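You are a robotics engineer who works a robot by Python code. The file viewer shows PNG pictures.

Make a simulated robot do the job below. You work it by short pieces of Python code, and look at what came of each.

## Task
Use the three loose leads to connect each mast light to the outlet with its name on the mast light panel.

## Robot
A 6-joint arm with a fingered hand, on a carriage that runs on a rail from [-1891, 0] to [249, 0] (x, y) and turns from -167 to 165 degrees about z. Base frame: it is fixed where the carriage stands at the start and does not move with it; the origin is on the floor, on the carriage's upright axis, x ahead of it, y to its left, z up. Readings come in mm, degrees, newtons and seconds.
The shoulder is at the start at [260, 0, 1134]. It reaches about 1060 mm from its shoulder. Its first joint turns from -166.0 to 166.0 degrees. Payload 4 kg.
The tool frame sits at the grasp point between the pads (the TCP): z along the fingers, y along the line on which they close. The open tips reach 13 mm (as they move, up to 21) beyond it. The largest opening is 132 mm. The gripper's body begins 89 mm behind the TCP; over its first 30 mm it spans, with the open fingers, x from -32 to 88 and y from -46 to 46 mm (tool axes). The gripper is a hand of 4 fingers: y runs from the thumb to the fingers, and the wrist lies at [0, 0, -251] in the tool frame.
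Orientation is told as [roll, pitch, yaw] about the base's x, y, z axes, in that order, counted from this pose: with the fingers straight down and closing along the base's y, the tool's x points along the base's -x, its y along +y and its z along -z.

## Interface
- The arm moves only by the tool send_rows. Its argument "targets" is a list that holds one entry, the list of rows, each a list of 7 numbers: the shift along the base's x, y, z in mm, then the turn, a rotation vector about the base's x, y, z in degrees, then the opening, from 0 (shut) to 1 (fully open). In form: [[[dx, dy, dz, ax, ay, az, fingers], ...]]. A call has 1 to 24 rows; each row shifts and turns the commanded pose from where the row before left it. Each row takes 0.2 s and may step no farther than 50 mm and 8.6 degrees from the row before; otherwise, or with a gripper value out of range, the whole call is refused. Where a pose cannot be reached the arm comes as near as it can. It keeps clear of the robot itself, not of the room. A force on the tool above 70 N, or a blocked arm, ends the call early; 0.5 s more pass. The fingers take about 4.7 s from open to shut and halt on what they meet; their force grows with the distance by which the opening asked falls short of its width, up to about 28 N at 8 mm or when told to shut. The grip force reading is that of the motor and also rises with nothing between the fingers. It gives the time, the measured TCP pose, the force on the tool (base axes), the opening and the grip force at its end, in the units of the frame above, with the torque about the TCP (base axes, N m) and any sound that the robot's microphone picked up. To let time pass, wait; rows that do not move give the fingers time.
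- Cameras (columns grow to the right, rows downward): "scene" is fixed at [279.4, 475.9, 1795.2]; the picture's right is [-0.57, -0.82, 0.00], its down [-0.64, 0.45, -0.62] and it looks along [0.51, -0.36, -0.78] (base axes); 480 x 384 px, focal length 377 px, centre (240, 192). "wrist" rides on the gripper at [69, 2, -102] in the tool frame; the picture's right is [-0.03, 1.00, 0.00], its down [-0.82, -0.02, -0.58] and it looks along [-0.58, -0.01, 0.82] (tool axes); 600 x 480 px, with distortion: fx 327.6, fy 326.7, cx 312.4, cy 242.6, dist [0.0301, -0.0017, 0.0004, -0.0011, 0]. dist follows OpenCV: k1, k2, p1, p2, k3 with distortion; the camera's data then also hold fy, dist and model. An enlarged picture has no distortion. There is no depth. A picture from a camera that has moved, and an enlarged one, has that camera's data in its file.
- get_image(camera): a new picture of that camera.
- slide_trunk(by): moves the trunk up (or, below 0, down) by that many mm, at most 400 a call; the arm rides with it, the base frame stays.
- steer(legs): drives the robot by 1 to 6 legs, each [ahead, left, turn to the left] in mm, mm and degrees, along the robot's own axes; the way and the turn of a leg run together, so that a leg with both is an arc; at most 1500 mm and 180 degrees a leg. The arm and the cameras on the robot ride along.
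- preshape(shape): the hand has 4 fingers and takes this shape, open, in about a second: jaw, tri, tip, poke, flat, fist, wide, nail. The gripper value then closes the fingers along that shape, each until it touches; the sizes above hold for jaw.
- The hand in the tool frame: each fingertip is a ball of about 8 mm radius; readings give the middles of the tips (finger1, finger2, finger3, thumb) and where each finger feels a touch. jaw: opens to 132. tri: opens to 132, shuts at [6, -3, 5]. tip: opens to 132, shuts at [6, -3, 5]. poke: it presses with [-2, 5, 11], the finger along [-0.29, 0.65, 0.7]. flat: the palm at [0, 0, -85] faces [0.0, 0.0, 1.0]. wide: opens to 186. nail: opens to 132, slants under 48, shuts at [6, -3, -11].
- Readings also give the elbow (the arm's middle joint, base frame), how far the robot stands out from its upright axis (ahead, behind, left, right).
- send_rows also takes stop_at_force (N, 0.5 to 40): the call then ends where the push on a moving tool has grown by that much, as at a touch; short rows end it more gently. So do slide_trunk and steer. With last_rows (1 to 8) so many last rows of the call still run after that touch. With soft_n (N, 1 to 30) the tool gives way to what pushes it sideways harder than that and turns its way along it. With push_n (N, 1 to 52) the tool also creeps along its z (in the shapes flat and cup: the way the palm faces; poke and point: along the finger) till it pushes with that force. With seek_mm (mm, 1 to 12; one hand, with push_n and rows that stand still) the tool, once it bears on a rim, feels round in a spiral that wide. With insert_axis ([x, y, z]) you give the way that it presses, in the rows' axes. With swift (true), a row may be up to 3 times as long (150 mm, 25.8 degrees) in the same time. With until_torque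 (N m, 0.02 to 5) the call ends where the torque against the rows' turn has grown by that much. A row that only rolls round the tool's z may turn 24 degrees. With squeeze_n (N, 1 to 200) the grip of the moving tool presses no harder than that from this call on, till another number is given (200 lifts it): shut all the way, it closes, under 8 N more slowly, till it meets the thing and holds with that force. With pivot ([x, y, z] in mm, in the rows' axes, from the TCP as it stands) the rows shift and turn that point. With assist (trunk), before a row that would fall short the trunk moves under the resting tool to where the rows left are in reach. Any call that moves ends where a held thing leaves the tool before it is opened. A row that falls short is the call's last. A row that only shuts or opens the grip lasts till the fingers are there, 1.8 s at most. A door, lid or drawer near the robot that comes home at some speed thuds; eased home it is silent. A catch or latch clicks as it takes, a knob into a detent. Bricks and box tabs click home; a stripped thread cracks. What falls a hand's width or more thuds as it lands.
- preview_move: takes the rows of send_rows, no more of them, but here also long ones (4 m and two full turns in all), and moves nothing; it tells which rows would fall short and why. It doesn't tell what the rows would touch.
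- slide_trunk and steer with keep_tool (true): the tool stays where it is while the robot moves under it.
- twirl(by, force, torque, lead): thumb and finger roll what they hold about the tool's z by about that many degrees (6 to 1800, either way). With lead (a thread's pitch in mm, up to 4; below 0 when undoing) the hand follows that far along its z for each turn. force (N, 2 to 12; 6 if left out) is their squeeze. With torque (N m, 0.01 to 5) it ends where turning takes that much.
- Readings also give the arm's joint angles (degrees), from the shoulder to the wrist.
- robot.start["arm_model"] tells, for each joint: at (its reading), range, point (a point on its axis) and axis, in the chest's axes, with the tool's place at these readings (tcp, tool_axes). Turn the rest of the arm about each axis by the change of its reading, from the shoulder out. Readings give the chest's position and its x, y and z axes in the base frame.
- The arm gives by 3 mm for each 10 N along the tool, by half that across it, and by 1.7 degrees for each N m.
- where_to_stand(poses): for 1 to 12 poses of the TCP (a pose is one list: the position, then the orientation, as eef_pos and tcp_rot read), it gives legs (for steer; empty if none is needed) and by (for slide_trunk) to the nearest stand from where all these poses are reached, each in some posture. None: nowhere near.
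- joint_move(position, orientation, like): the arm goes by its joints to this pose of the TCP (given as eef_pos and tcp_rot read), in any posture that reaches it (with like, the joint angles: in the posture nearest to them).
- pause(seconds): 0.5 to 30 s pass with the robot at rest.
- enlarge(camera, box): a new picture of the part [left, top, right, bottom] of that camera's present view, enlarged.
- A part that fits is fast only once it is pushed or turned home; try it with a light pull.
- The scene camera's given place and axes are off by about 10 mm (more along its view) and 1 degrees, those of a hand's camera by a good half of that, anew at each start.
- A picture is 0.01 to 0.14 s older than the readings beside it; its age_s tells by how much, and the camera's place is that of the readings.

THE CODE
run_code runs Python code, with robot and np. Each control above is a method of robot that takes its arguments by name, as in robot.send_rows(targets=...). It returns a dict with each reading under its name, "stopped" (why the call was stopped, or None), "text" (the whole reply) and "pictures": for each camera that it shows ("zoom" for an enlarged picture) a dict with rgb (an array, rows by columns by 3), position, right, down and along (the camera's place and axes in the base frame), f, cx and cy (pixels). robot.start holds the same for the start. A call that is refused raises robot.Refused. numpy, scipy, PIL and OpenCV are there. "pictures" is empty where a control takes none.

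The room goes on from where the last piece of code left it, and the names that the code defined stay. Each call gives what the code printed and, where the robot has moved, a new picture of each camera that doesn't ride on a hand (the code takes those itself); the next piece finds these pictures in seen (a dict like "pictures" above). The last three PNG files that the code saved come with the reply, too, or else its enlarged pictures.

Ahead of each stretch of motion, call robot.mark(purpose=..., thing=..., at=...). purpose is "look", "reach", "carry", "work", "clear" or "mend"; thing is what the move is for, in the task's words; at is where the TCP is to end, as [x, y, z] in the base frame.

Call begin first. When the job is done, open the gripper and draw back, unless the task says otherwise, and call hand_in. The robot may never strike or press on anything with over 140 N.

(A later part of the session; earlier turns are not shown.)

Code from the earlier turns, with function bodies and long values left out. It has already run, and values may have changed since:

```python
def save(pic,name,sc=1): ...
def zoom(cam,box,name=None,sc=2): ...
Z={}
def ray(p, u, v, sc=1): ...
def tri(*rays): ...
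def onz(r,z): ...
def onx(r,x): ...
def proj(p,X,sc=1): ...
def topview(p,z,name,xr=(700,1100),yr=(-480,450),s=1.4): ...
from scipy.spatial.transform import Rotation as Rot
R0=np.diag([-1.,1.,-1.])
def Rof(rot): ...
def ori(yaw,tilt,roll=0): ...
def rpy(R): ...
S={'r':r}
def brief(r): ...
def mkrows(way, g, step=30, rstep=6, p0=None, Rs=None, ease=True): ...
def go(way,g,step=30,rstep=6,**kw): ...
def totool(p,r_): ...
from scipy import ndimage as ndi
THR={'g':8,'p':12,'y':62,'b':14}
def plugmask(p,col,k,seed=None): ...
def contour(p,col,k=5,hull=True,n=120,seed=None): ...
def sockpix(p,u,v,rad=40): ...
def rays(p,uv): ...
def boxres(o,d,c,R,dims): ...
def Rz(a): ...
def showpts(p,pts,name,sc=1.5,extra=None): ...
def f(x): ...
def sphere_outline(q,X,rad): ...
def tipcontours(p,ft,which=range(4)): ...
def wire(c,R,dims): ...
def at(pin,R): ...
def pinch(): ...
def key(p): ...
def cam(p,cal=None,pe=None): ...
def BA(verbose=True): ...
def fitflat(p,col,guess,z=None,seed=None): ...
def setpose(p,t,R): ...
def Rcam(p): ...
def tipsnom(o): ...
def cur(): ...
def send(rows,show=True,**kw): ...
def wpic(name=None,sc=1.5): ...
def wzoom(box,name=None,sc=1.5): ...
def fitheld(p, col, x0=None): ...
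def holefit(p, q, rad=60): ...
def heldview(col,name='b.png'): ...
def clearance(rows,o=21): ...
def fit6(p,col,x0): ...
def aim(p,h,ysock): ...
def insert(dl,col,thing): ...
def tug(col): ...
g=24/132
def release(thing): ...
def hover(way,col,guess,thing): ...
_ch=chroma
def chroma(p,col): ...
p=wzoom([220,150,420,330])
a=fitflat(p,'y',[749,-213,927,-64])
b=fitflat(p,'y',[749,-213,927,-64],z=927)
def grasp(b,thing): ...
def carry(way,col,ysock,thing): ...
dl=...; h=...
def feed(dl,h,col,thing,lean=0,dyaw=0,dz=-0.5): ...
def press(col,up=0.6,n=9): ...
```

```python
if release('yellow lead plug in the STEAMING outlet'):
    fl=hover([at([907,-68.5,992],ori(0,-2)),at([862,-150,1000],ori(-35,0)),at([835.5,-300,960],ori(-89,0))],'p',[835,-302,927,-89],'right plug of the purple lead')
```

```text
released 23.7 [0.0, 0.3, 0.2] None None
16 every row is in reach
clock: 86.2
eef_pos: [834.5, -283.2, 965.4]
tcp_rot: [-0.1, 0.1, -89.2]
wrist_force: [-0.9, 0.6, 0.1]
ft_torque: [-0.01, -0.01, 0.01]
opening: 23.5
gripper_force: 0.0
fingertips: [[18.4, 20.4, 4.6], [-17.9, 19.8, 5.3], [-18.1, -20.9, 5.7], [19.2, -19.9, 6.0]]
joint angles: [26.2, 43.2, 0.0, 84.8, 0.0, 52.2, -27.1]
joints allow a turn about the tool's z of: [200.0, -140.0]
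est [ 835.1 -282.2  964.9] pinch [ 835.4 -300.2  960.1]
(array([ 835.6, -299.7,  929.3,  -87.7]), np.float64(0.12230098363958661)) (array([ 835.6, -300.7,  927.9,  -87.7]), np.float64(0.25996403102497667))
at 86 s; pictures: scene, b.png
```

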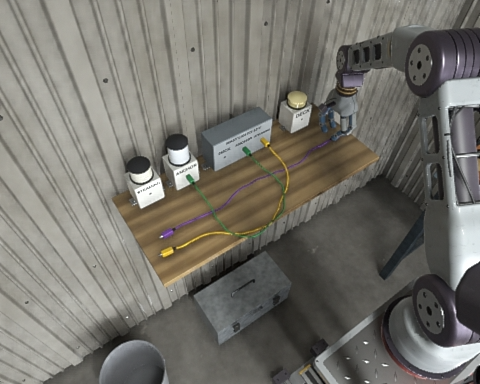

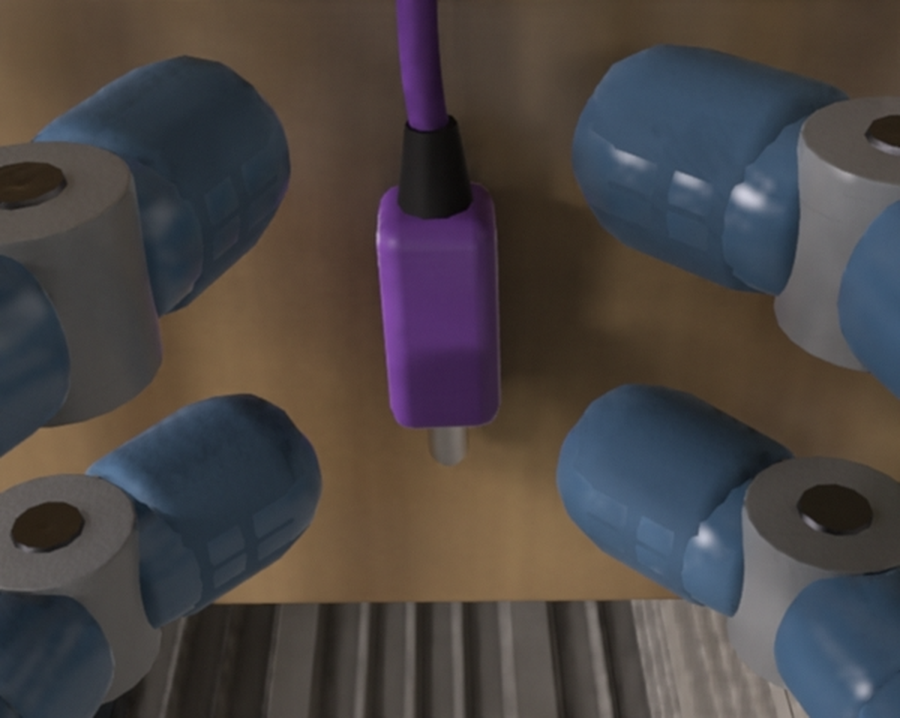

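```python
if grasp([835.6,-301.2,927,-87.7],'right plug of the purple lead'):
    dl,h=carry([at([837,-299,948],ori(-82,0)),at([852,-265,968],ori(-38,0)),at([872,-236,968],ori(-3,0))],'p',-231,'purple lead plug to the DECK light')
```

```text
down [834.1, -281.5, 935.0] [0.6, 0.5, 0.7] None None
shut 27.6 [[18.2, 5.9, 4.9], [-18.2, 12.2, 5.2], [-17.7, -11.8, 4.1], [18.9, -3.9, 5.5]] [None, [-18.3, 7.6, 5.0], [-19.2, -6.9, 3.7], None] [0.4, 0.3, 1.6]
clock: 93.6
eef_pos: [874.3, -232.9, 972.0]
tcp_rot: [0.0, -0.1, 0.1]
wrist_force: [0.3, -0.9, 0.9]
ft_torque: [0.03, 0.01, 0.0]
opening: 0.0
gripper_force: 28.2
fingertips: [[18.2, 5.9, 4.9], [-18.2, 12.2, 5.2], [-17.7, -11.8, 4.1], [18.9, -3.9, 5.5]]
touch: [-, [-18.9, 8.2, 4.0], [-18.0, -6.2, 3.9], -]
joint angles: [20.7, 44.7, 0.0, 80.6, -0.1, 54.6, -110.8]
joints allow a turn about the tool's z of: [280.0, -60.0]
est [ 874.9 -232.2  971.6] pinch [ 892.9 -232.1  966.8]
plug in hand [ 1.2  0.4 -2.5 -0.4 -4.  -2.9] res 0.2 centre [ 894.1 -231.7  964.3] tip [ 918.5 -232.9  966. ]
hole (array([ 930.  , -229.46,  965.74]), np.float64(6.719170828991195), np.float64(0.08347188640658264), np.float64(124.07631336853774)) tip [ 918.53 -232.94  966.04] delta [11.47  3.48 -0.31]
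at 94 s; pictures: scene, a.png, b.png
```

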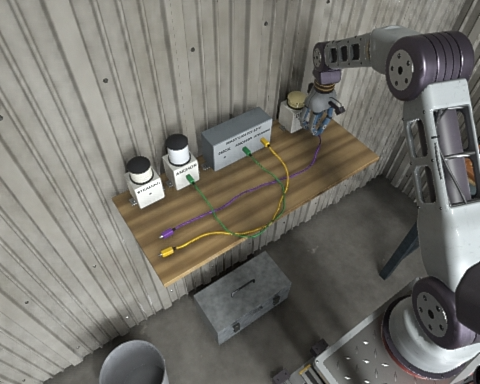

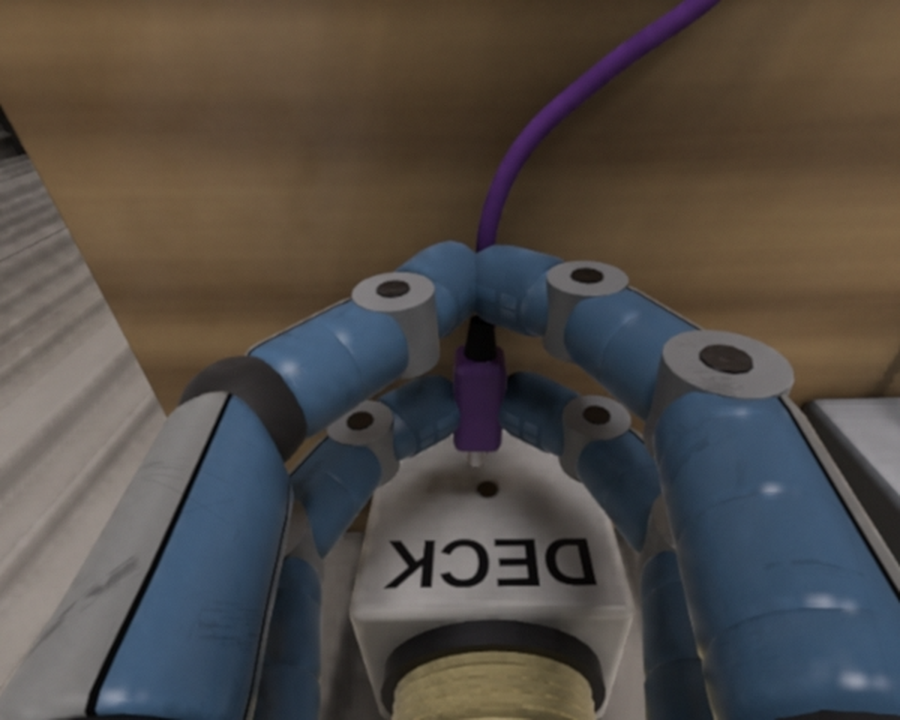

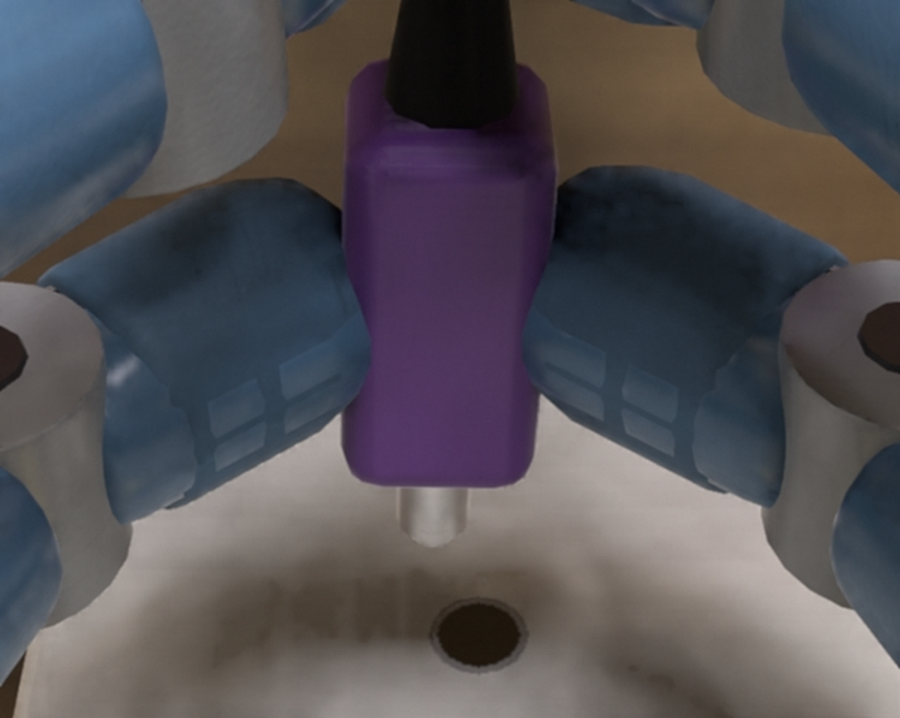

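```python
if feed(dl,h,'p','purple lead plug into the DECK light',lean=1,dyaw=2.5,dz=-0.4): press('p',up=0.5)
else: heldview('p')
```

```text
in: [889.6, -231.1, 971.2] [-1.7, -0.5, 1.4] None [None, [-18.0, 7.6, 5.3], [-18.9, -5.7, 4.0], None]
clock: 97.8
eef_pos: [897.9, -231.4, 970.8]
tcp_rot: [0.2, 1.3, 2.6]
wrist_force: [-13.6, -0.4, 1.9]
mean force: [-13.42, -0.56, 2.01]
ft_torque: [-0.01, 0.09, 0.0]
opening: 0.0
gripper_force: 27.9
fingertips: [[18.2, 5.9, 4.9], [-18.2, 12.2, 5.2], [-17.7, -11.8, 4.1], [18.9, -4.9, 6.2]]
touch: [-, [-18.0, 8.3, 5.3], [-19.1, -6.1, 3.7], -]
joint angles: [19.8, 48.3, 0.0, 73.5, -0.3, 59.3, -112.2]
joints allow a turn about the tool's z of: [280.0, -60.0]
heard: snap
est [ 900.7 -230.8  971.9] pinch [ 918.6 -230.   966.8]
clock: 99.1
eef_pos: [897.6, -231.1, 972.3]
tcp_rot: [0.0, 0.8, 2.5]
wrist_force: [6.6, -0.8, -1.8]
mean force: [5.98, -1.32, -1.69]
ft_torque: [0.01, 0.03, -0.05]
opening: 0.0
gripper_force: 28.2
fingertips: [[18.2, 5.9, 4.9], [-18.2, 12.2, 5.2], [-17.7, -11.8, 4.1], [18.9, -4.9, 6.2]]
touch: [-, [-18.2, 7.6, 4.6], [-19.2, -7.0, 4.0], -]
joint angles: [19.9, 47.7, 0.0, 74.7, -0.3, 58.3, -112.2]
joints allow a turn about the tool's z of: [280.0, -60.0]
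est [ 894.6 -230.7  972.2] pinch [ 912.5 -230.   967.1]
plug in hand [ 1.1  0.5 -2.3 -0.3 -3.9 -4.1] res 0.06 centre [ 912.9 -229.4  964.7] tip [ 937.4 -230.   966. ]
at 99 s; pictures: scene, b.png
```

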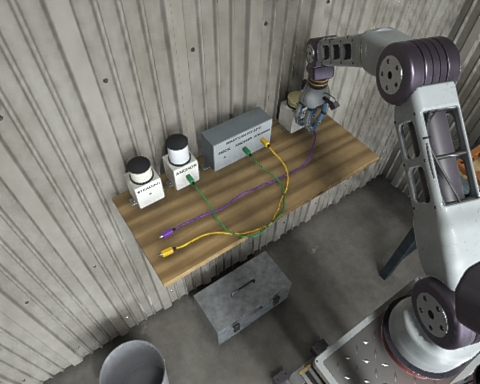

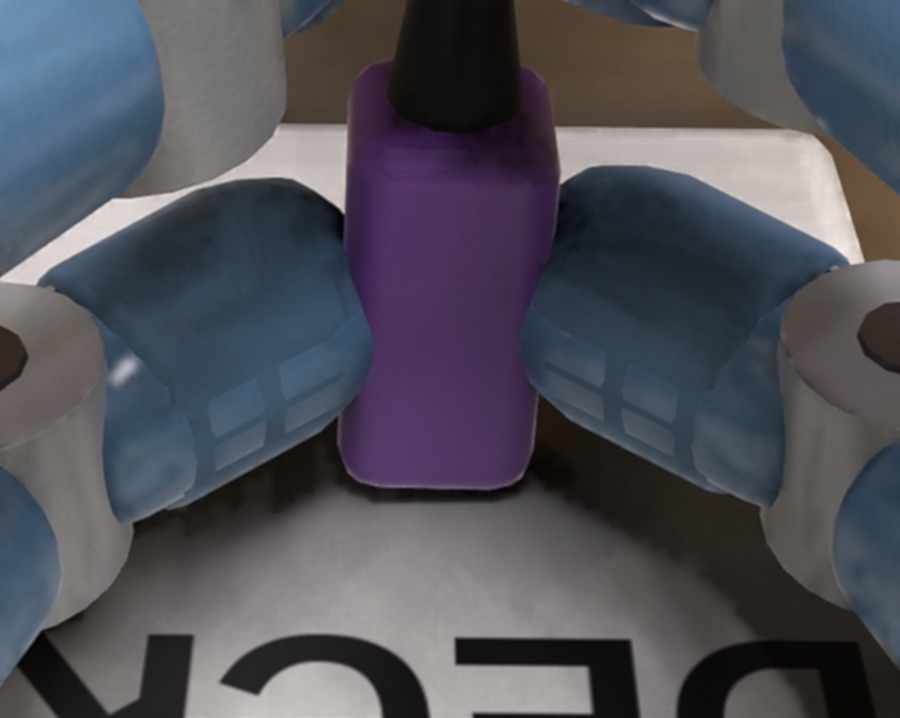

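```python
Z['s17']=zoom('scene',[130,100,350,276],'a.png')
topview(cam(Z['s17']),923,'b.png',xr=(620,1050),yr=(-420,450))
Z['s17p']=zoom('scene',[125,200,205,264])
print(fitflat(Z['s17p'],'p',[816,325,927,92],z=927),fitflat(Z['s17p'],'y',[767,352,927,89],z=927))
```

```text
(array([816.1, 324.9, 927. ,  92. ]), np.float64(0.2255712747963462)) (array([767.2, 351.1, 927. ,  84.4]), np.float64(0.1686336581335018))
at 99 s; pictures: a.png, b.png
```

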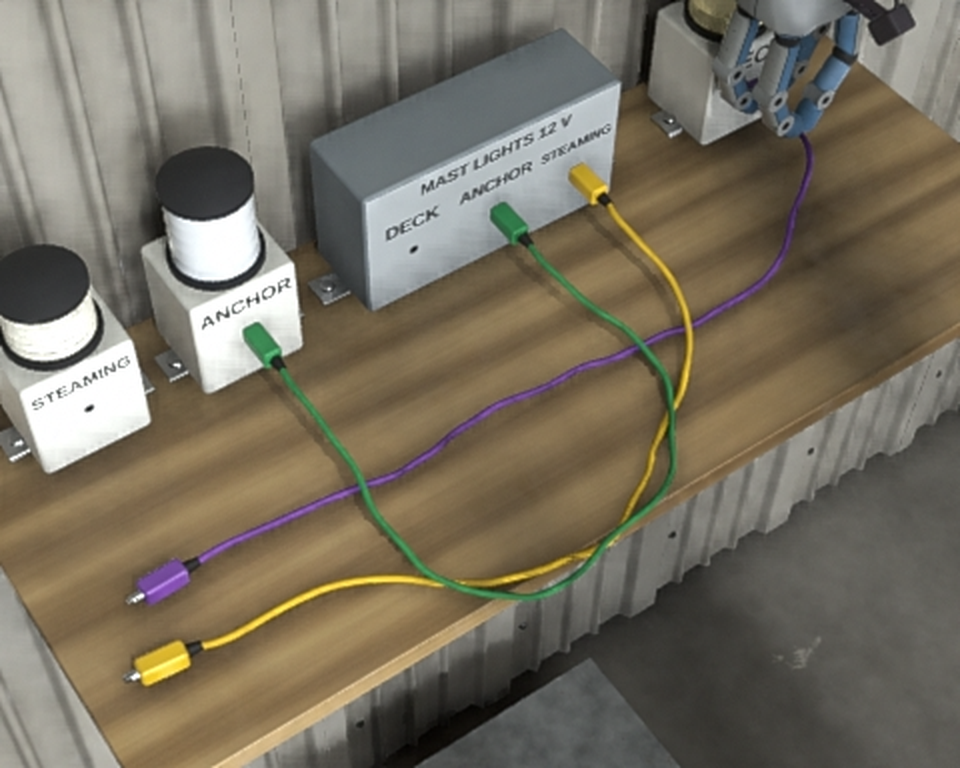

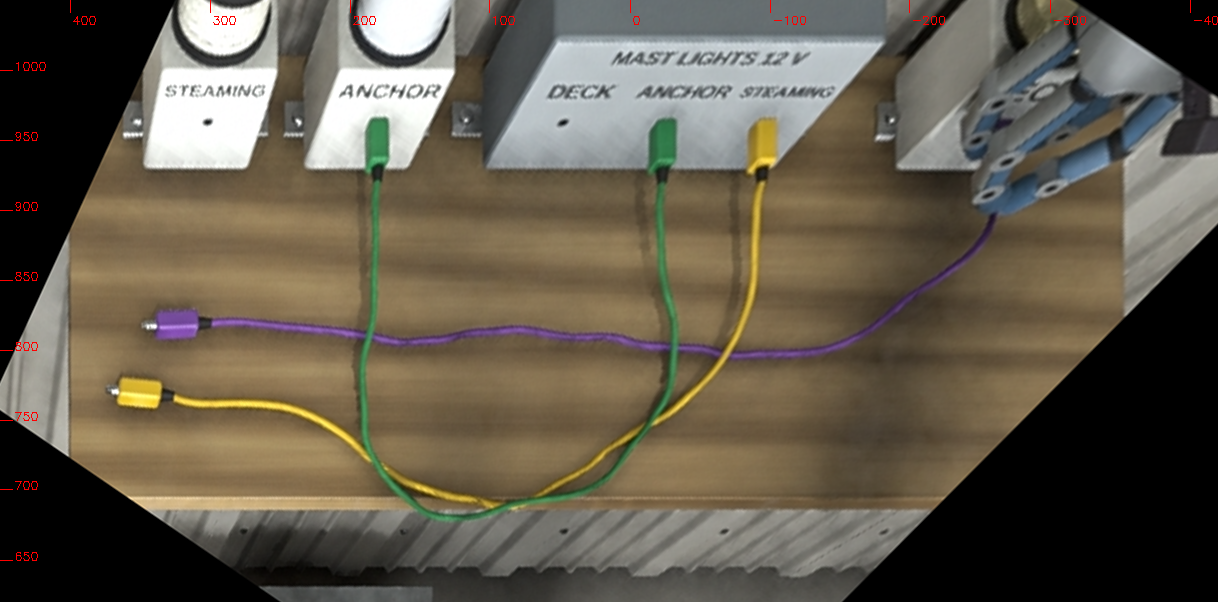

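```python
if release('purple lead plug in the DECK light'):
    fl=hover([at([908,-230,992],ori(2,0)),at([865,-150,1015],ori(10,0)),at([828,200,1005],ori(72,0)),at([816,324,960],ori(92,0))],'p',[816,325,927,92],'left plug of the purple lead')
```

```text
released 26.3 [-0.5, 0.1, 0.1] None None
25 every row is in reach
clock: 106.3
eef_pos: [815.4, 306.0, 965.7]
tcp_rot: [-0.1, 0.1, 91.7]
wrist_force: [-0.2, 0.6, -1.3]
ft_torque: [-0.01, -0.06, 0.0]
opening: 26.0
gripper_force: 0.0
fingertips: [[17.8, 20.2, 4.5], [-17.9, 20.1, 5.5], [-18.3, -19.3, 5.3], [18.5, -22.0, 4.5]]
joint angles: [-29.0, 42.2, 0.0, 86.5, -0.2, 51.2, -152.8]
joints allow a turn about the tool's z of: [320.0, -20.0]
est [816.2 305.9 965. ] pinch [815.6 323.9 960.2]
(array([817.3, 324. , 928.4,  92.4]), np.float64(0.09598807013135931)) (array([817.2, 324.8, 927.3,  92.5]), np.float64(0.10404024616641058))
at 106 s; pictures: scene, b.png
```

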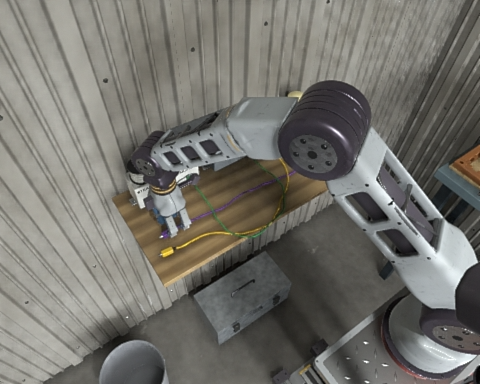

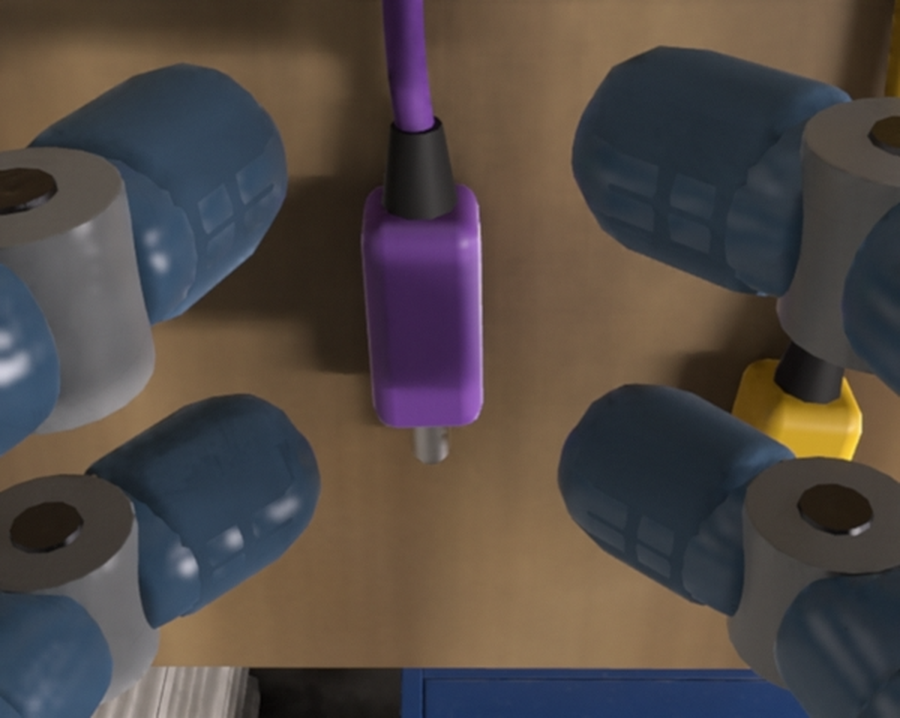

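```python
if grasp([817.2,325,927,92.4],'left plug of the purple lead'):
    tgt=at([893,67.3,966.7],ori(0,0))
    robot.mark(purpose='carry',thing='purple lead plug to the DECK outlet',at=[float(v) for v in tgt[0]])
    r=go([at([820,319,950],ori(88,0)),at([853,268,984],ori(50,0)),at([868,195,992],ori(14,0)),at([868,125,983],ori(2,0))],0,step=18,rstep=7)
    if not r['stopped'] and np.linalg.norm(r['wrist_force'])<2.5:
        r=go([at([874,74,970],ori(0,0)),tgt],0,step=5,stop_at_force=3.5)
    wpic('a.png',1.5)
    p,h=heldview('p')
    Z['s18']=zoom('scene',[130,100,350,276],'c.png')
    dl=aim(p,h,68.3)
```

```text
down [819.2, 305.9, 935.0] [-1.2, 0.2, 1.6] None [None, [-18.8, 18.7, 13.9], None, None]
shut 28.0 [[17.7, 3.8, 5.7], [-18.2, 12.0, 5.0], [-17.8, -11.3, 3.9], [17.8, -5.7, 6.0]] [None, [-18.1, 6.7, 4.8], [-18.4, -6.6, 4.0], None] [-0.3, 0.0, 1.9]
clock: 115.0
eef_pos: [850.6, 124.8, 987.8]
tcp_rot: [0.0, -0.3, 2.2]
wrist_force: [-0.5, -0.2, 0.6]
ft_torque: [-0.01, -0.01, -0.02]
opening: 0.0
gripper_force: 27.9
fingertips: [[17.7, 3.8, 5.7], [-18.2, 12.0, 5.0], [-18.1, -12.0, 4.7], [17.9, -5.0, 5.0]]
touch: [-, [-17.9, 6.4, 4.3], [-19.6, -7.3, 4.7], -]
joint angles: [-11.9, 36.9, 0.0, 92.9, 0.0, 49.9, -80.3]
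joints allow a turn about the tool's z of: [250.0, -90.0]
est [850.1 124.4 987.8] pinch [868.1 125.1 983. ]
clock: 118.8
eef_pos: [875.9, 68.0, 970.6]
tcp_rot: [0.1, -0.2, 0.3]
wrist_force: [-0.4, -0.1, -0.3]
ft_torque: [-0.03, 0.08, -0.01]
opening: 0.0
gripper_force: 28.1
fingertips: [[17.7, 3.8, 5.7], [-18.2, 12.0, 5.0], [-18.1, -12.0, 4.7], [17.9, -5.0, 5.0]]
touch: [-, [-18.4, 7.1, 5.4], [-19.1, -7.3, 4.6], -]
joint angles: [-6.2, 40.1, 0.0, 89.8, 0.1, 49.9, -84.1]
joints allow a turn about the tool's z of: [250.0, -80.0]
est [875.1  67.4 971.4] pinch [893.2  67.5 966.6]
plug in hand [ 1.5 -0.1 -2.  -1.  -5.3 -1. ] res 0.07 centre [894.7  67.4 964.6] tip [919.1  67.  966.9]
hole (array([930.  ,  67.76, 965.81]), np.float64(6.361405917028048), np.float64(0.03850195680662732), np.float64(123.89741109888473)) tip [919.07  66.98 966.91] delta [10.93  0.79 -1.09]
at 120 s; pictures: scene, a.png, b.png, c.png
```

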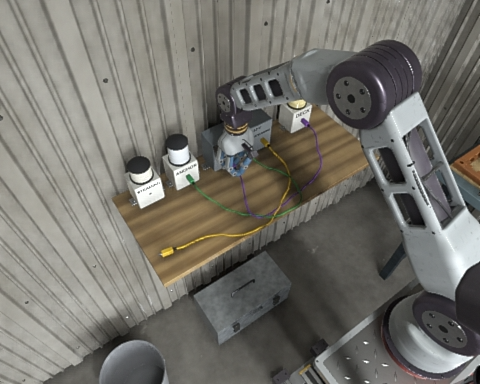

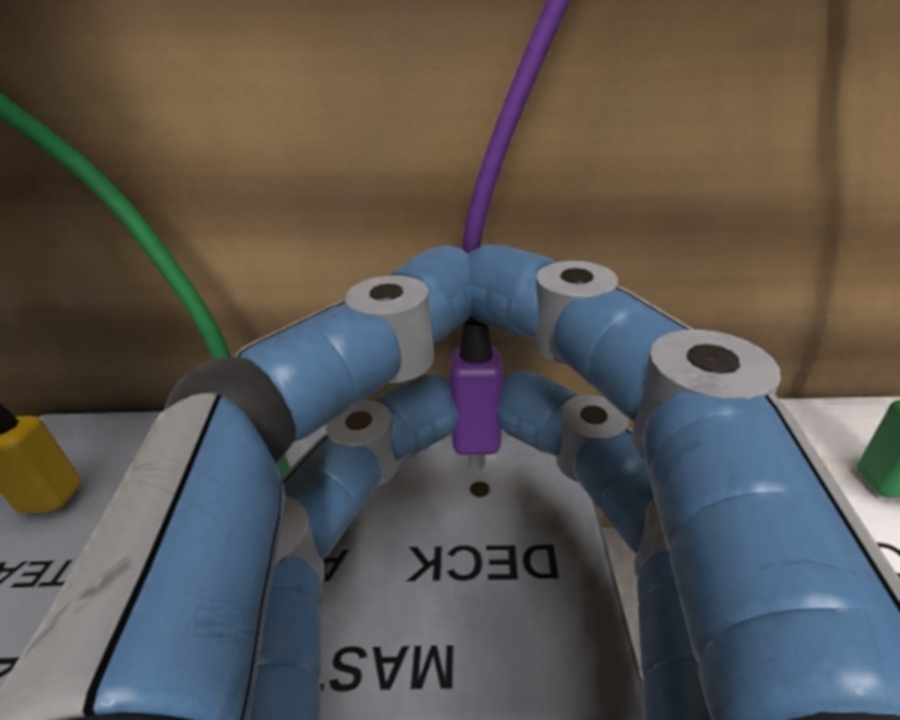

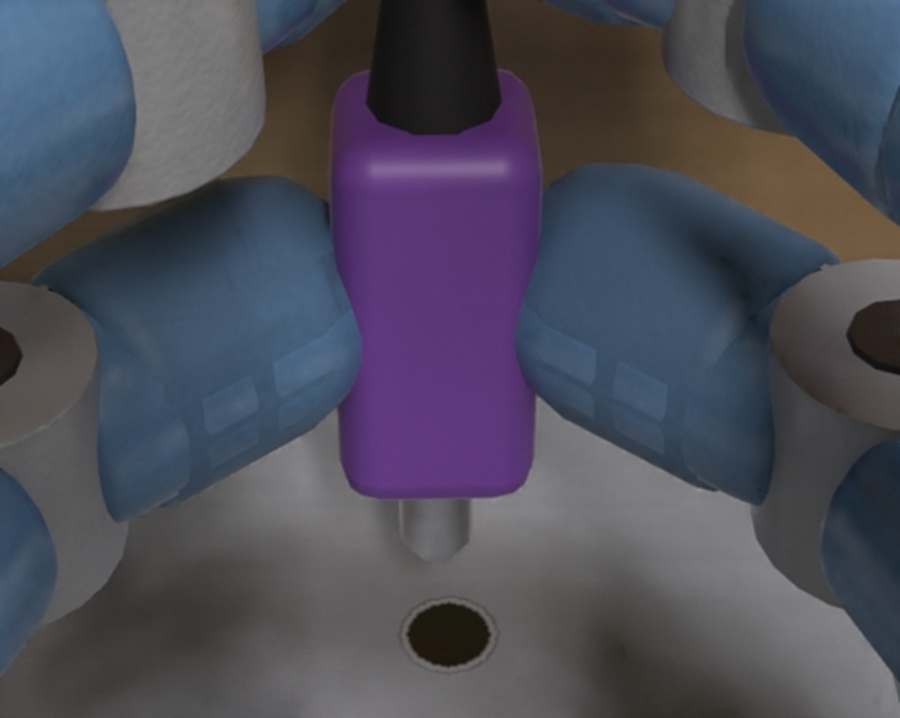

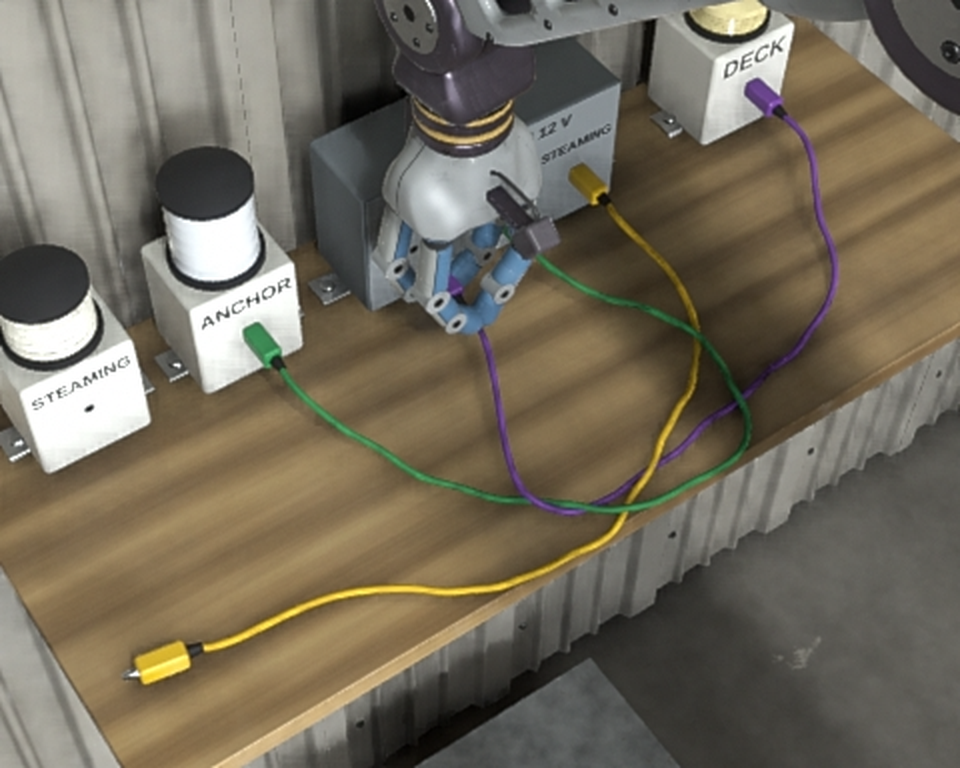

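```python
if feed(dl,h,'p','purple lead plug into the DECK outlet',lean=2,dyaw=0.8,dz=-0.4): press('p',up=0.6)
else: heldview('p')
Z['s19p']=zoom('scene',[125,215,205,279],'c.png',1)
print(fitflat(Z['s19p'],'y',[767,352,927,80],z=927))
```

```text
in: [889.4, 66.2, 970.2] [-3.7, 1.5, 0.6] None [None, [-18.1, 7.2, 5.0], [-17.2, -6.9, 4.0], None]
plug in hand [ 1.2 -0.  -1.6 -1.2 -6.6 -0.2] res 0.06 centre [909.2  67.8 964.4] tip [933.6  68.1 966.4]
(array([767.4, 350.9, 927. ,  79.8]), np.float64(0.1809628942274436))
at 122 s; pictures: scene, b.png, c.png
```

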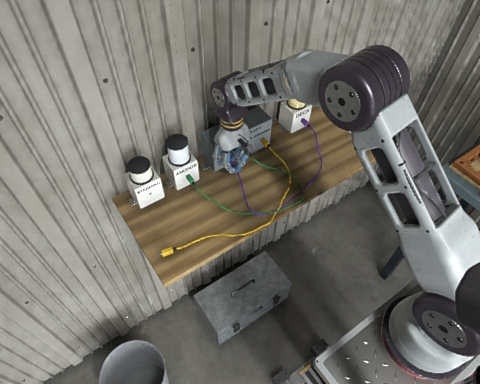

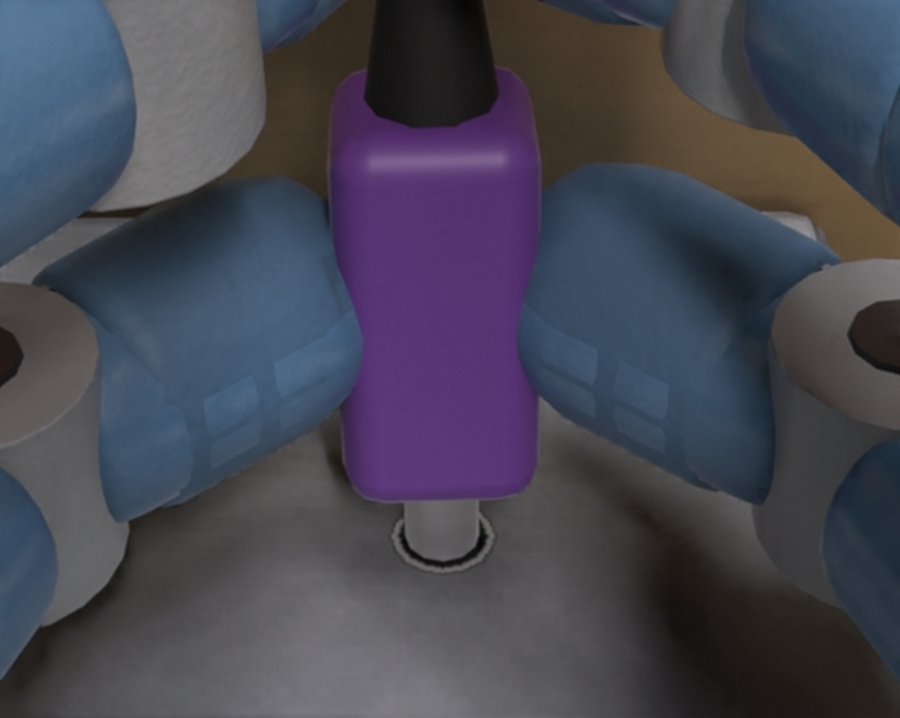

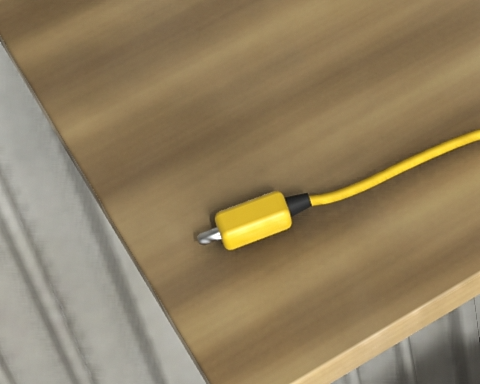

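```python
press('p',up=0.7)
```

```text
(pose reset; expected [901.1  67.5 972.1] )
clock: 124.5
eef_pos: [897.3, 68.0, 970.3]
tcp_rot: [0.0, 2.2, 0.9]
wrist_force: [-13.8, 0.7, 2.5]
mean force: [-13.86, 0.58, 2.35]
ft_torque: [-0.01, 0.01, 0.02]
opening: 0.0
gripper_force: 28.4
fingertips: [[17.7, 3.8, 5.7], [-18.2, 12.0, 5.0], [-18.1, -10.9, 3.9], [18.9, -4.7, 4.9]]
touch: [-, [-18.1, 6.6, 4.8], [-17.9, -7.4, 3.9], -]
joint angles: [-5.9, 44.1, 0.0, 82.1, 0.4, 56.2, -85.3]
joints allow a turn about the tool's z of: [250.0, -80.0]
heard: snap
est [897.3  68.  970.3] pinch [915.1  68.3 964.8]
clock: 125.8
eef_pos: [896.6, 68.2, 971.6]
tcp_rot: [0.2, 1.8, 1.0]
wrist_force: [5.1, 0.0, -1.0]
mean force: [4.79, 0.14, -0.99]
ft_torque: [-0.01, 0.02, 0.0]
opening: 0.0
gripper_force: 28.1
fingertips: [[17.7, 3.8, 5.7], [-18.2, 12.0, 5.0], [-18.0, -12.7, 4.0], [18.9, -4.7, 4.9]]
touch: [-, [-18.3, 7.1, 5.1], [-17.7, -6.7, 4.5], -]
joint angles: [-5.9, 43.5, 0.0, 83.1, 0.4, 55.2, -85.3]
joints allow a turn about the tool's z of: [250.0, -80.0]
est [894.1  67.6 972. ] pinch [911.9  67.9 966.6]
plug in hand [ 2.  -0.1 -2.4 -1.2 -6.8 -0.4] res 0.05 centre [913.3  67.7 964.2] tip [937.8  67.9 966.3]
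at 126 s; pictures: scene, b.png
```

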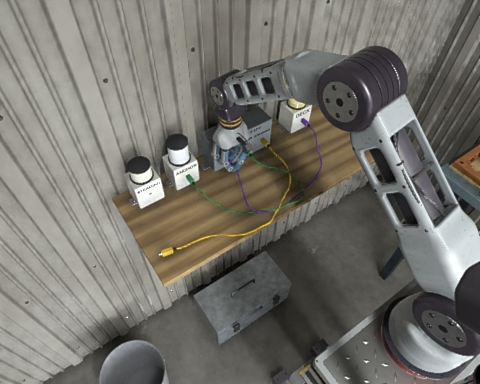

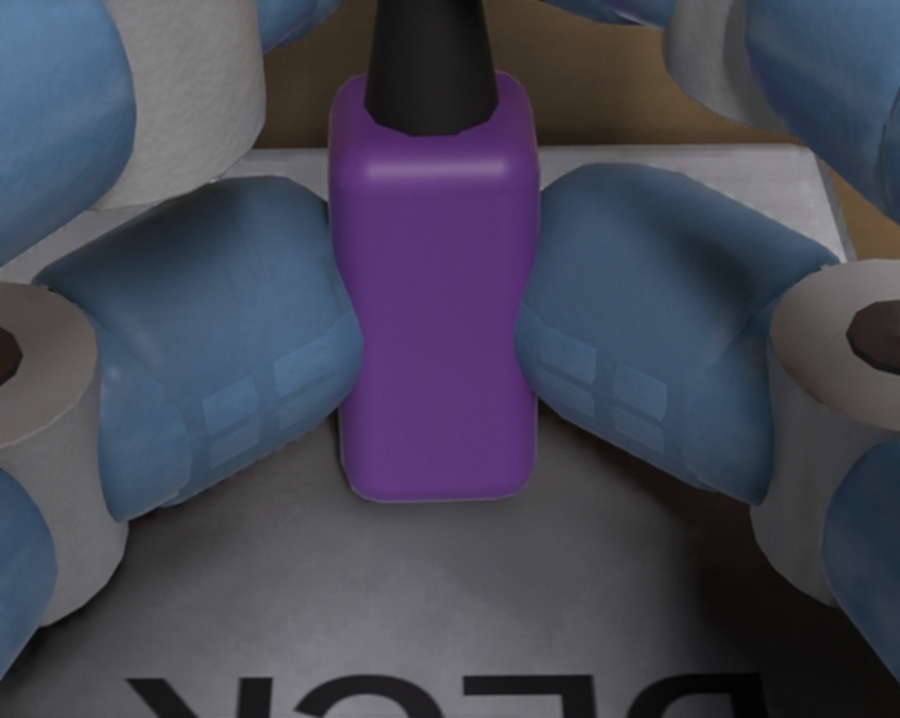

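```python
if release('purple lead plug in the DECK outlet'):
    fl=hover([at([907,68,992],ori(1,-1)),at([855,150,1005],ori(28,0)),at([767.8,349.8,960],ori(80,0))],'y',[768,351,927,80],'left plug of the yellow lead')
```

```text
released 23.3 [0.6, -0.3, -0.2] None None
15 every row is in reach
clock: 130.6
eef_pos: [765.8, 330.6, 963.8]
tcp_rot: [-0.1, -0.1, 80.0]
wrist_force: [0.2, -0.3, 0.5]
ft_torque: [0.01, 0.0, -0.02]
opening: 23.0
gripper_force: 0.1
fingertips: [[18.1, 20.7, 4.7], [-18.0, 19.7, 4.9], [-18.7, -20.1, 5.3], [19.1, -20.0, 6.3]]
joint angles: [-33.2, 39.0, 0.0, 93.4, 0.1, 47.5, -136.9]
joints allow a turn about the tool's z of: [310.0, -30.0]
est [764.9 331.8 964.6] pinch [768.  349.6 959.8]
(array([768.1, 353.1, 927.7,  79.4]), np.float64(0.18349202809384998)) (array([768.2, 353.6, 927. ,  79.4]), np.float64(0.1873509190015844))
at 131 s; pictures: scene, b.png
```

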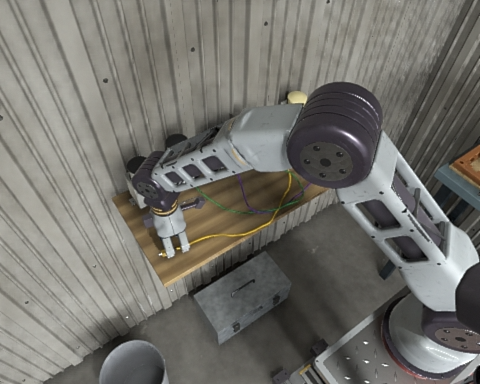

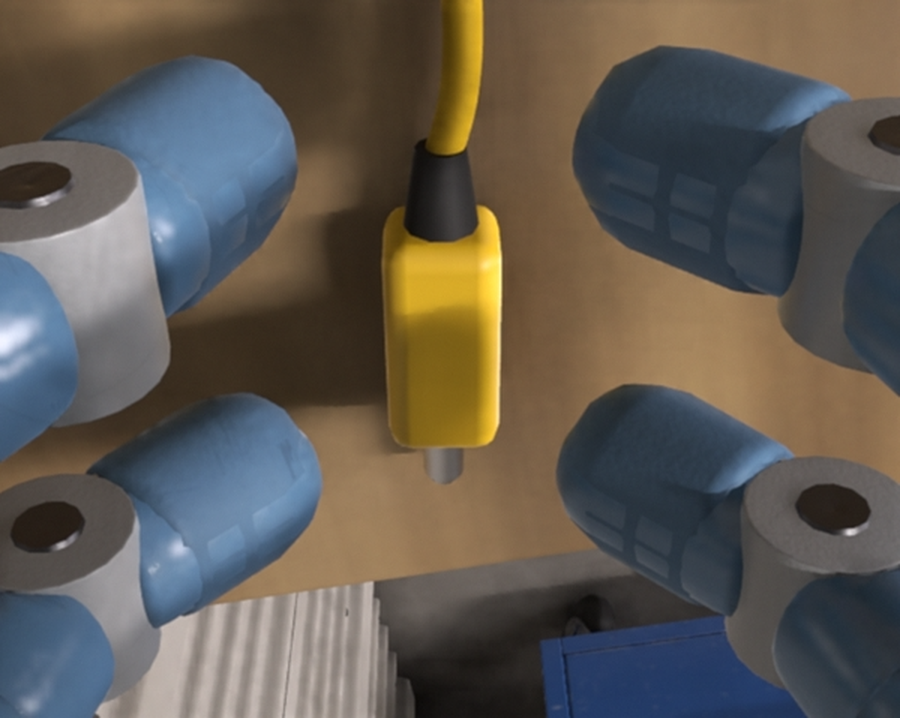

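```python
if grasp(fl[1],'left plug of the yellow lead'):
    dl,h=carry([at([771,349,949],ori(76,0)),at([822,322,969],ori(35,0)),at([868,310,968],ori(3,0))],'y',310,'yellow lead plug to the STEAMING light')
```

```text
down [765.0, 334.2, 933.9] [-0.2, -0.5, 0.0] None [None, None, None, [17.1, -21.7, 15.8]]
shut 27.7 [[17.5, 10.1, 6.5], [-17.3, 12.2, 5.7], [-18.5, -12.1, 4.6], [19.0, -4.5, 6.0]] [[20.1, 7.8, 14.6], [-18.0, 6.2, 4.6], [-17.5, -6.7, 5.3], [17.8, -6.5, 15.1]] [0.6, -0.2, 2.2]
clock: 137.3
eef_pos: [877.3, 307.8, 971.6]
tcp_rot: [0.0, 0.3, 0.0]
wrist_force: [-0.7, -1.7, 1.0]
ft_torque: [0.03, 0.03, 0.01]
opening: 0.0
gripper_force: 27.6
fingertips: [[18.6, 5.7, 4.6], [-17.3, 12.2, 5.7], [-17.7, -11.3, 3.8], [18.5, -3.9, 5.7]]
touch: [-, [-18.5, 6.9, 5.2], [-18.6, -6.8, 3.9], -]
joint angles: [-26.5, 49.1, 0.0, 71.8, 0.1, 59.3, -63.5]
joints allow a turn about the tool's z of: [230.0, -110.0]
est [875.4 308.8 971.5] pinch [893.4 308.8 966.7]
plug in hand [ 0.1  0.1 -2.4 -0.2 -4.5 -1.1] res 0.06 centre [893.5 308.9 964.3] tip [917.9 308.5 966.2]
hole (array([930.  , 310.44, 965.94]), np.float64(6.53469167864321), np.float64(0.04355152267360106), np.float64(123.22597834744477)) tip [917.89 308.46 966.16] delta [12.11  1.98 -0.22]
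at 137 s; pictures: scene, a.png, b.png
```

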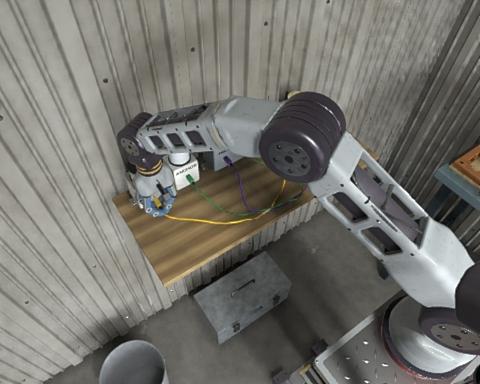

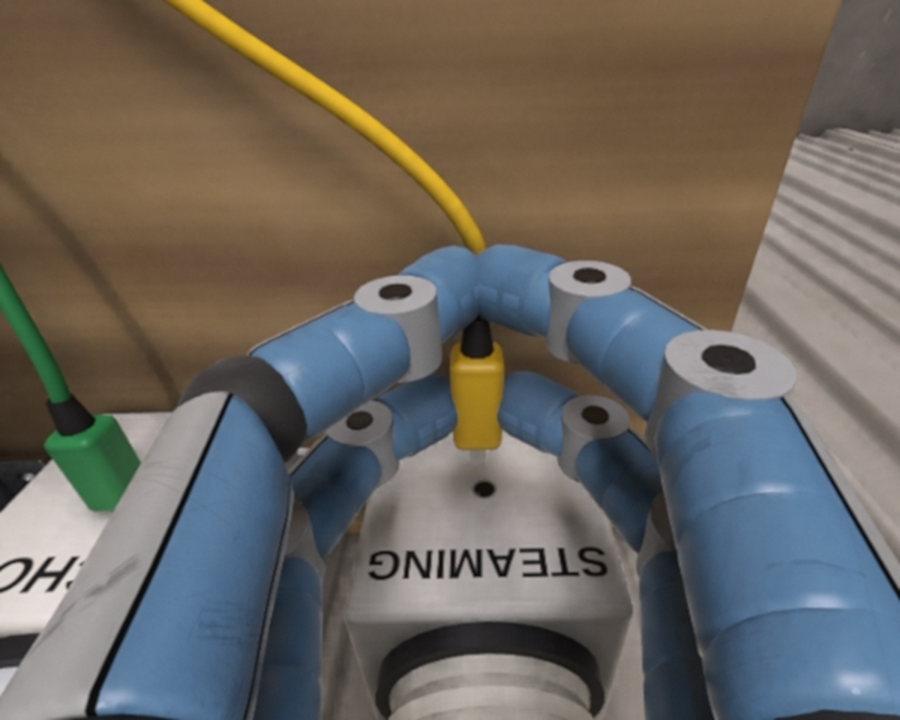

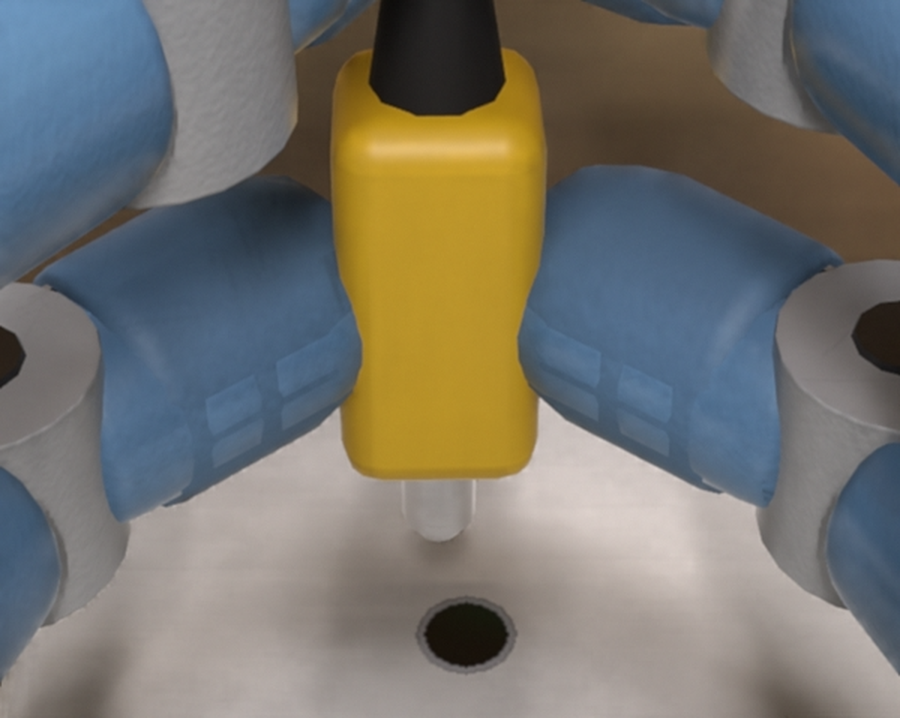

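```python
if feed(dl,h,'y','yellow lead plug into the STEAMING light',lean=1,dyaw=0.9,dz=-0.4): press('y',up=0.6)
else: heldview('y')
```

```text
in: [890.2, 309.4, 970.9] [-4.0, 0.5, -2.1] None [None, [-18.0, 7.2, 3.8], [-18.0, -7.0, 3.8], None]
plug in hand [-0.1 -0.2 -2.4 -0.6 -6.3 -0.1] res 0.06 centre [909.4 310.  964.1] tip [933.8 310.4 966.3]
at 140 s; pictures: scene, b.png
```

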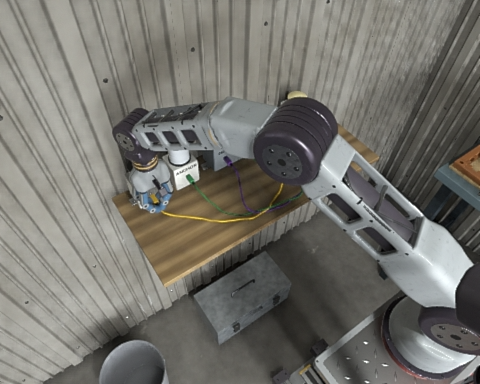

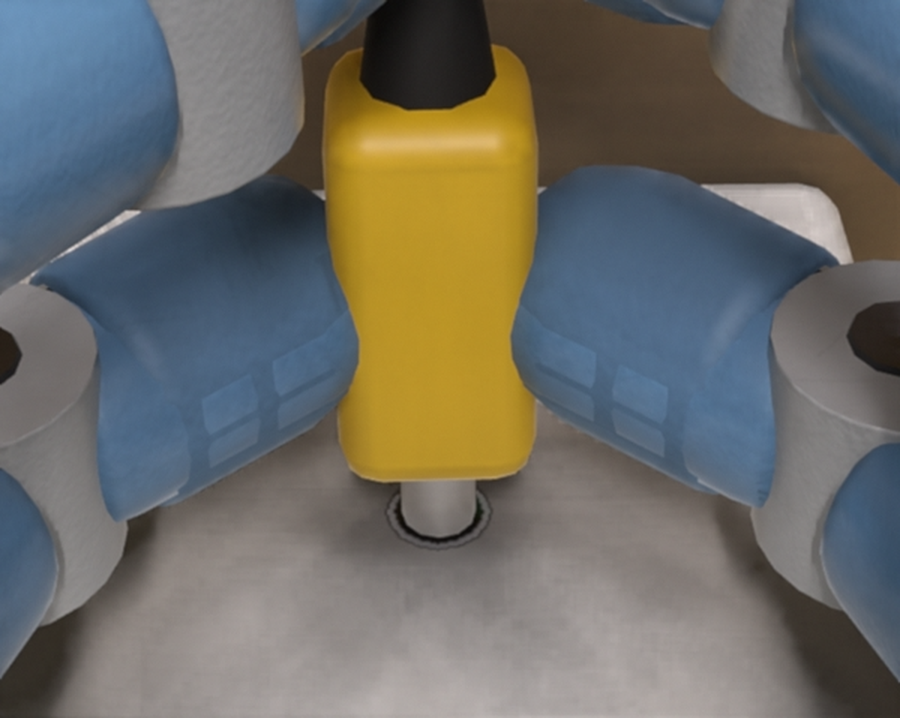

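```python
press('y',up=0.7)
```

```text
clock: 141.9
eef_pos: [898.6, 310.3, 971.8]
tcp_rot: [-0.2, 1.4, 0.6]
wrist_force: [-9.0, -0.2, -0.7]
mean force: [-9.79, -0.67, -0.44]
ft_torque: [-0.03, 0.1, 0.01]
opening: 0.0
gripper_force: 28.1
fingertips: [[18.0, 7.1, 4.9], [-18.1, 11.6, 4.2], [-17.9, -11.9, 4.2], [18.1, -2.8, 4.5]]
touch: [-, [-17.5, 6.2, 3.7], [-17.5, -6.4, 3.4], -]
joint angles: [-25.7, 52.9, 0.0, 64.2, 0.5, 64.2, -65.1]
joints allow a turn about the tool's z of: [230.0, -100.0]
heard: snap
est [901.8 310.1 972.2] pinch [919.6 310.3 967. ]
clock: 143.2
eef_pos: [898.3, 309.1, 971.8]
tcp_rot: [-0.2, 1.1, 0.4]
wrist_force: [1.4, -0.1, -2.3]
mean force: [1.77, -0.63, -2.61]
ft_torque: [-0.02, 0.1, -0.02]
opening: 0.0
gripper_force: 27.8
fingertips: [[17.9, 5.8, 4.7], [-18.1, 11.6, 4.2], [-17.9, -11.9, 4.2], [18.1, -2.8, 4.5]]
touch: [-, [-18.5, 7.2, 4.0], [-17.4, -7.1, 4.5], -]
joint angles: [-25.8, 52.5, 0.0, 64.9, 0.4, 63.6, -64.9]
joints allow a turn about the tool's z of: [230.0, -100.0]
est [897.  309.9 972.2] pinch [914.9 310.1 967.1]
plug in hand [ 0.3 -0.3 -2.6 -0.8 -6.   0.3] res 0.05 centre [914.8 310.  964.6] tip [939.2 310.5 966.7]
at 143 s; pictures: scene, b.png
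```

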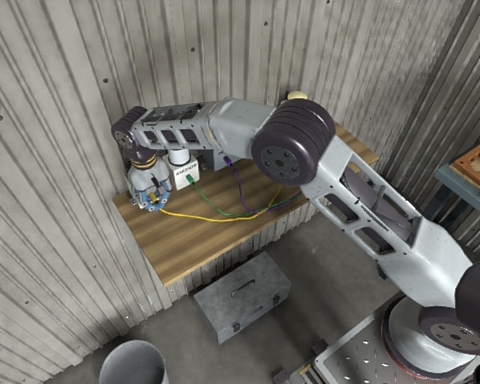

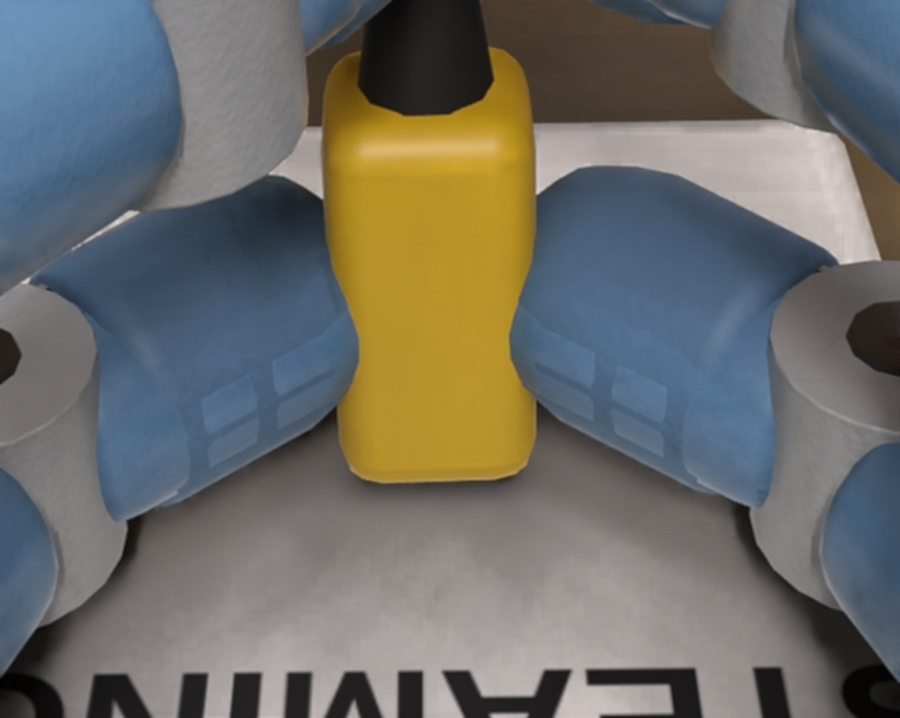

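```python
r=send([[-1,0,0,0,0,0,0],[0,0,0,0,0,0,0],[0,0,0,0,0,0,0]],show=False);print(r['mean force'])
if r['mean force'][0]>2.8 and release('yellow lead plug in the STEAMING light'):
    robot.mark(purpose='clear',thing='yellow lead plug in the STEAMING light',at=[450,385,1180])
    rows=mkrows([at([908,310,994],ori(0,0)),at([840,322,1050],ori(0,0)),([450,385,1180],ori(0,0))],1.0,step=30,rstep=7)
    for q in rows[:3]: q[6]=g
    pv=robot.preview_move(targets=[rows])['text'];print(len(rows),pv.split('\n')[0])
    if 'every row' in pv:
        r=send(rows)
        Z['eA']=zoom('scene',[115,80,355,272],'a.png')
        Z['eL']=zoom('scene',[120,140,220,220],'b.png')
        Z['eM']=zoom('scene',[205,95,325,191],'c.png')
```

```text
[5.12, -0.59, -2.84]
released 23.7 [-0.5, -0.3, -0.7] None None
20 every row is in reach
clock: 149.6
eef_pos: [447.7, 383.8, 1179.4]
tcp_rot: [0.0, 0.0, 0.1]
wrist_force: [0.0, 0.5, 0.2]
ft_torque: [0.02, 0.01, -0.02]
opening: 131.9
gripper_force: 0.0
fingertips: [[18.1, 73.3, 5.2], [-17.7, 73.8, 4.8], [-17.7, -74.6, 5.9], [18.0, -74.5, 5.0]]
joint angles: [-63.9, 4.2, 0.0, 110.9, 0.1, 65.0, -26.2]
joints allow a turn about the tool's z of: [200.0, -140.0]
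est [ 449.6  384.8 1179.9] pinch [ 467.6  384.8 1175.1]
at 150 s; pictures: scene, a.png, b.png, c.png
```

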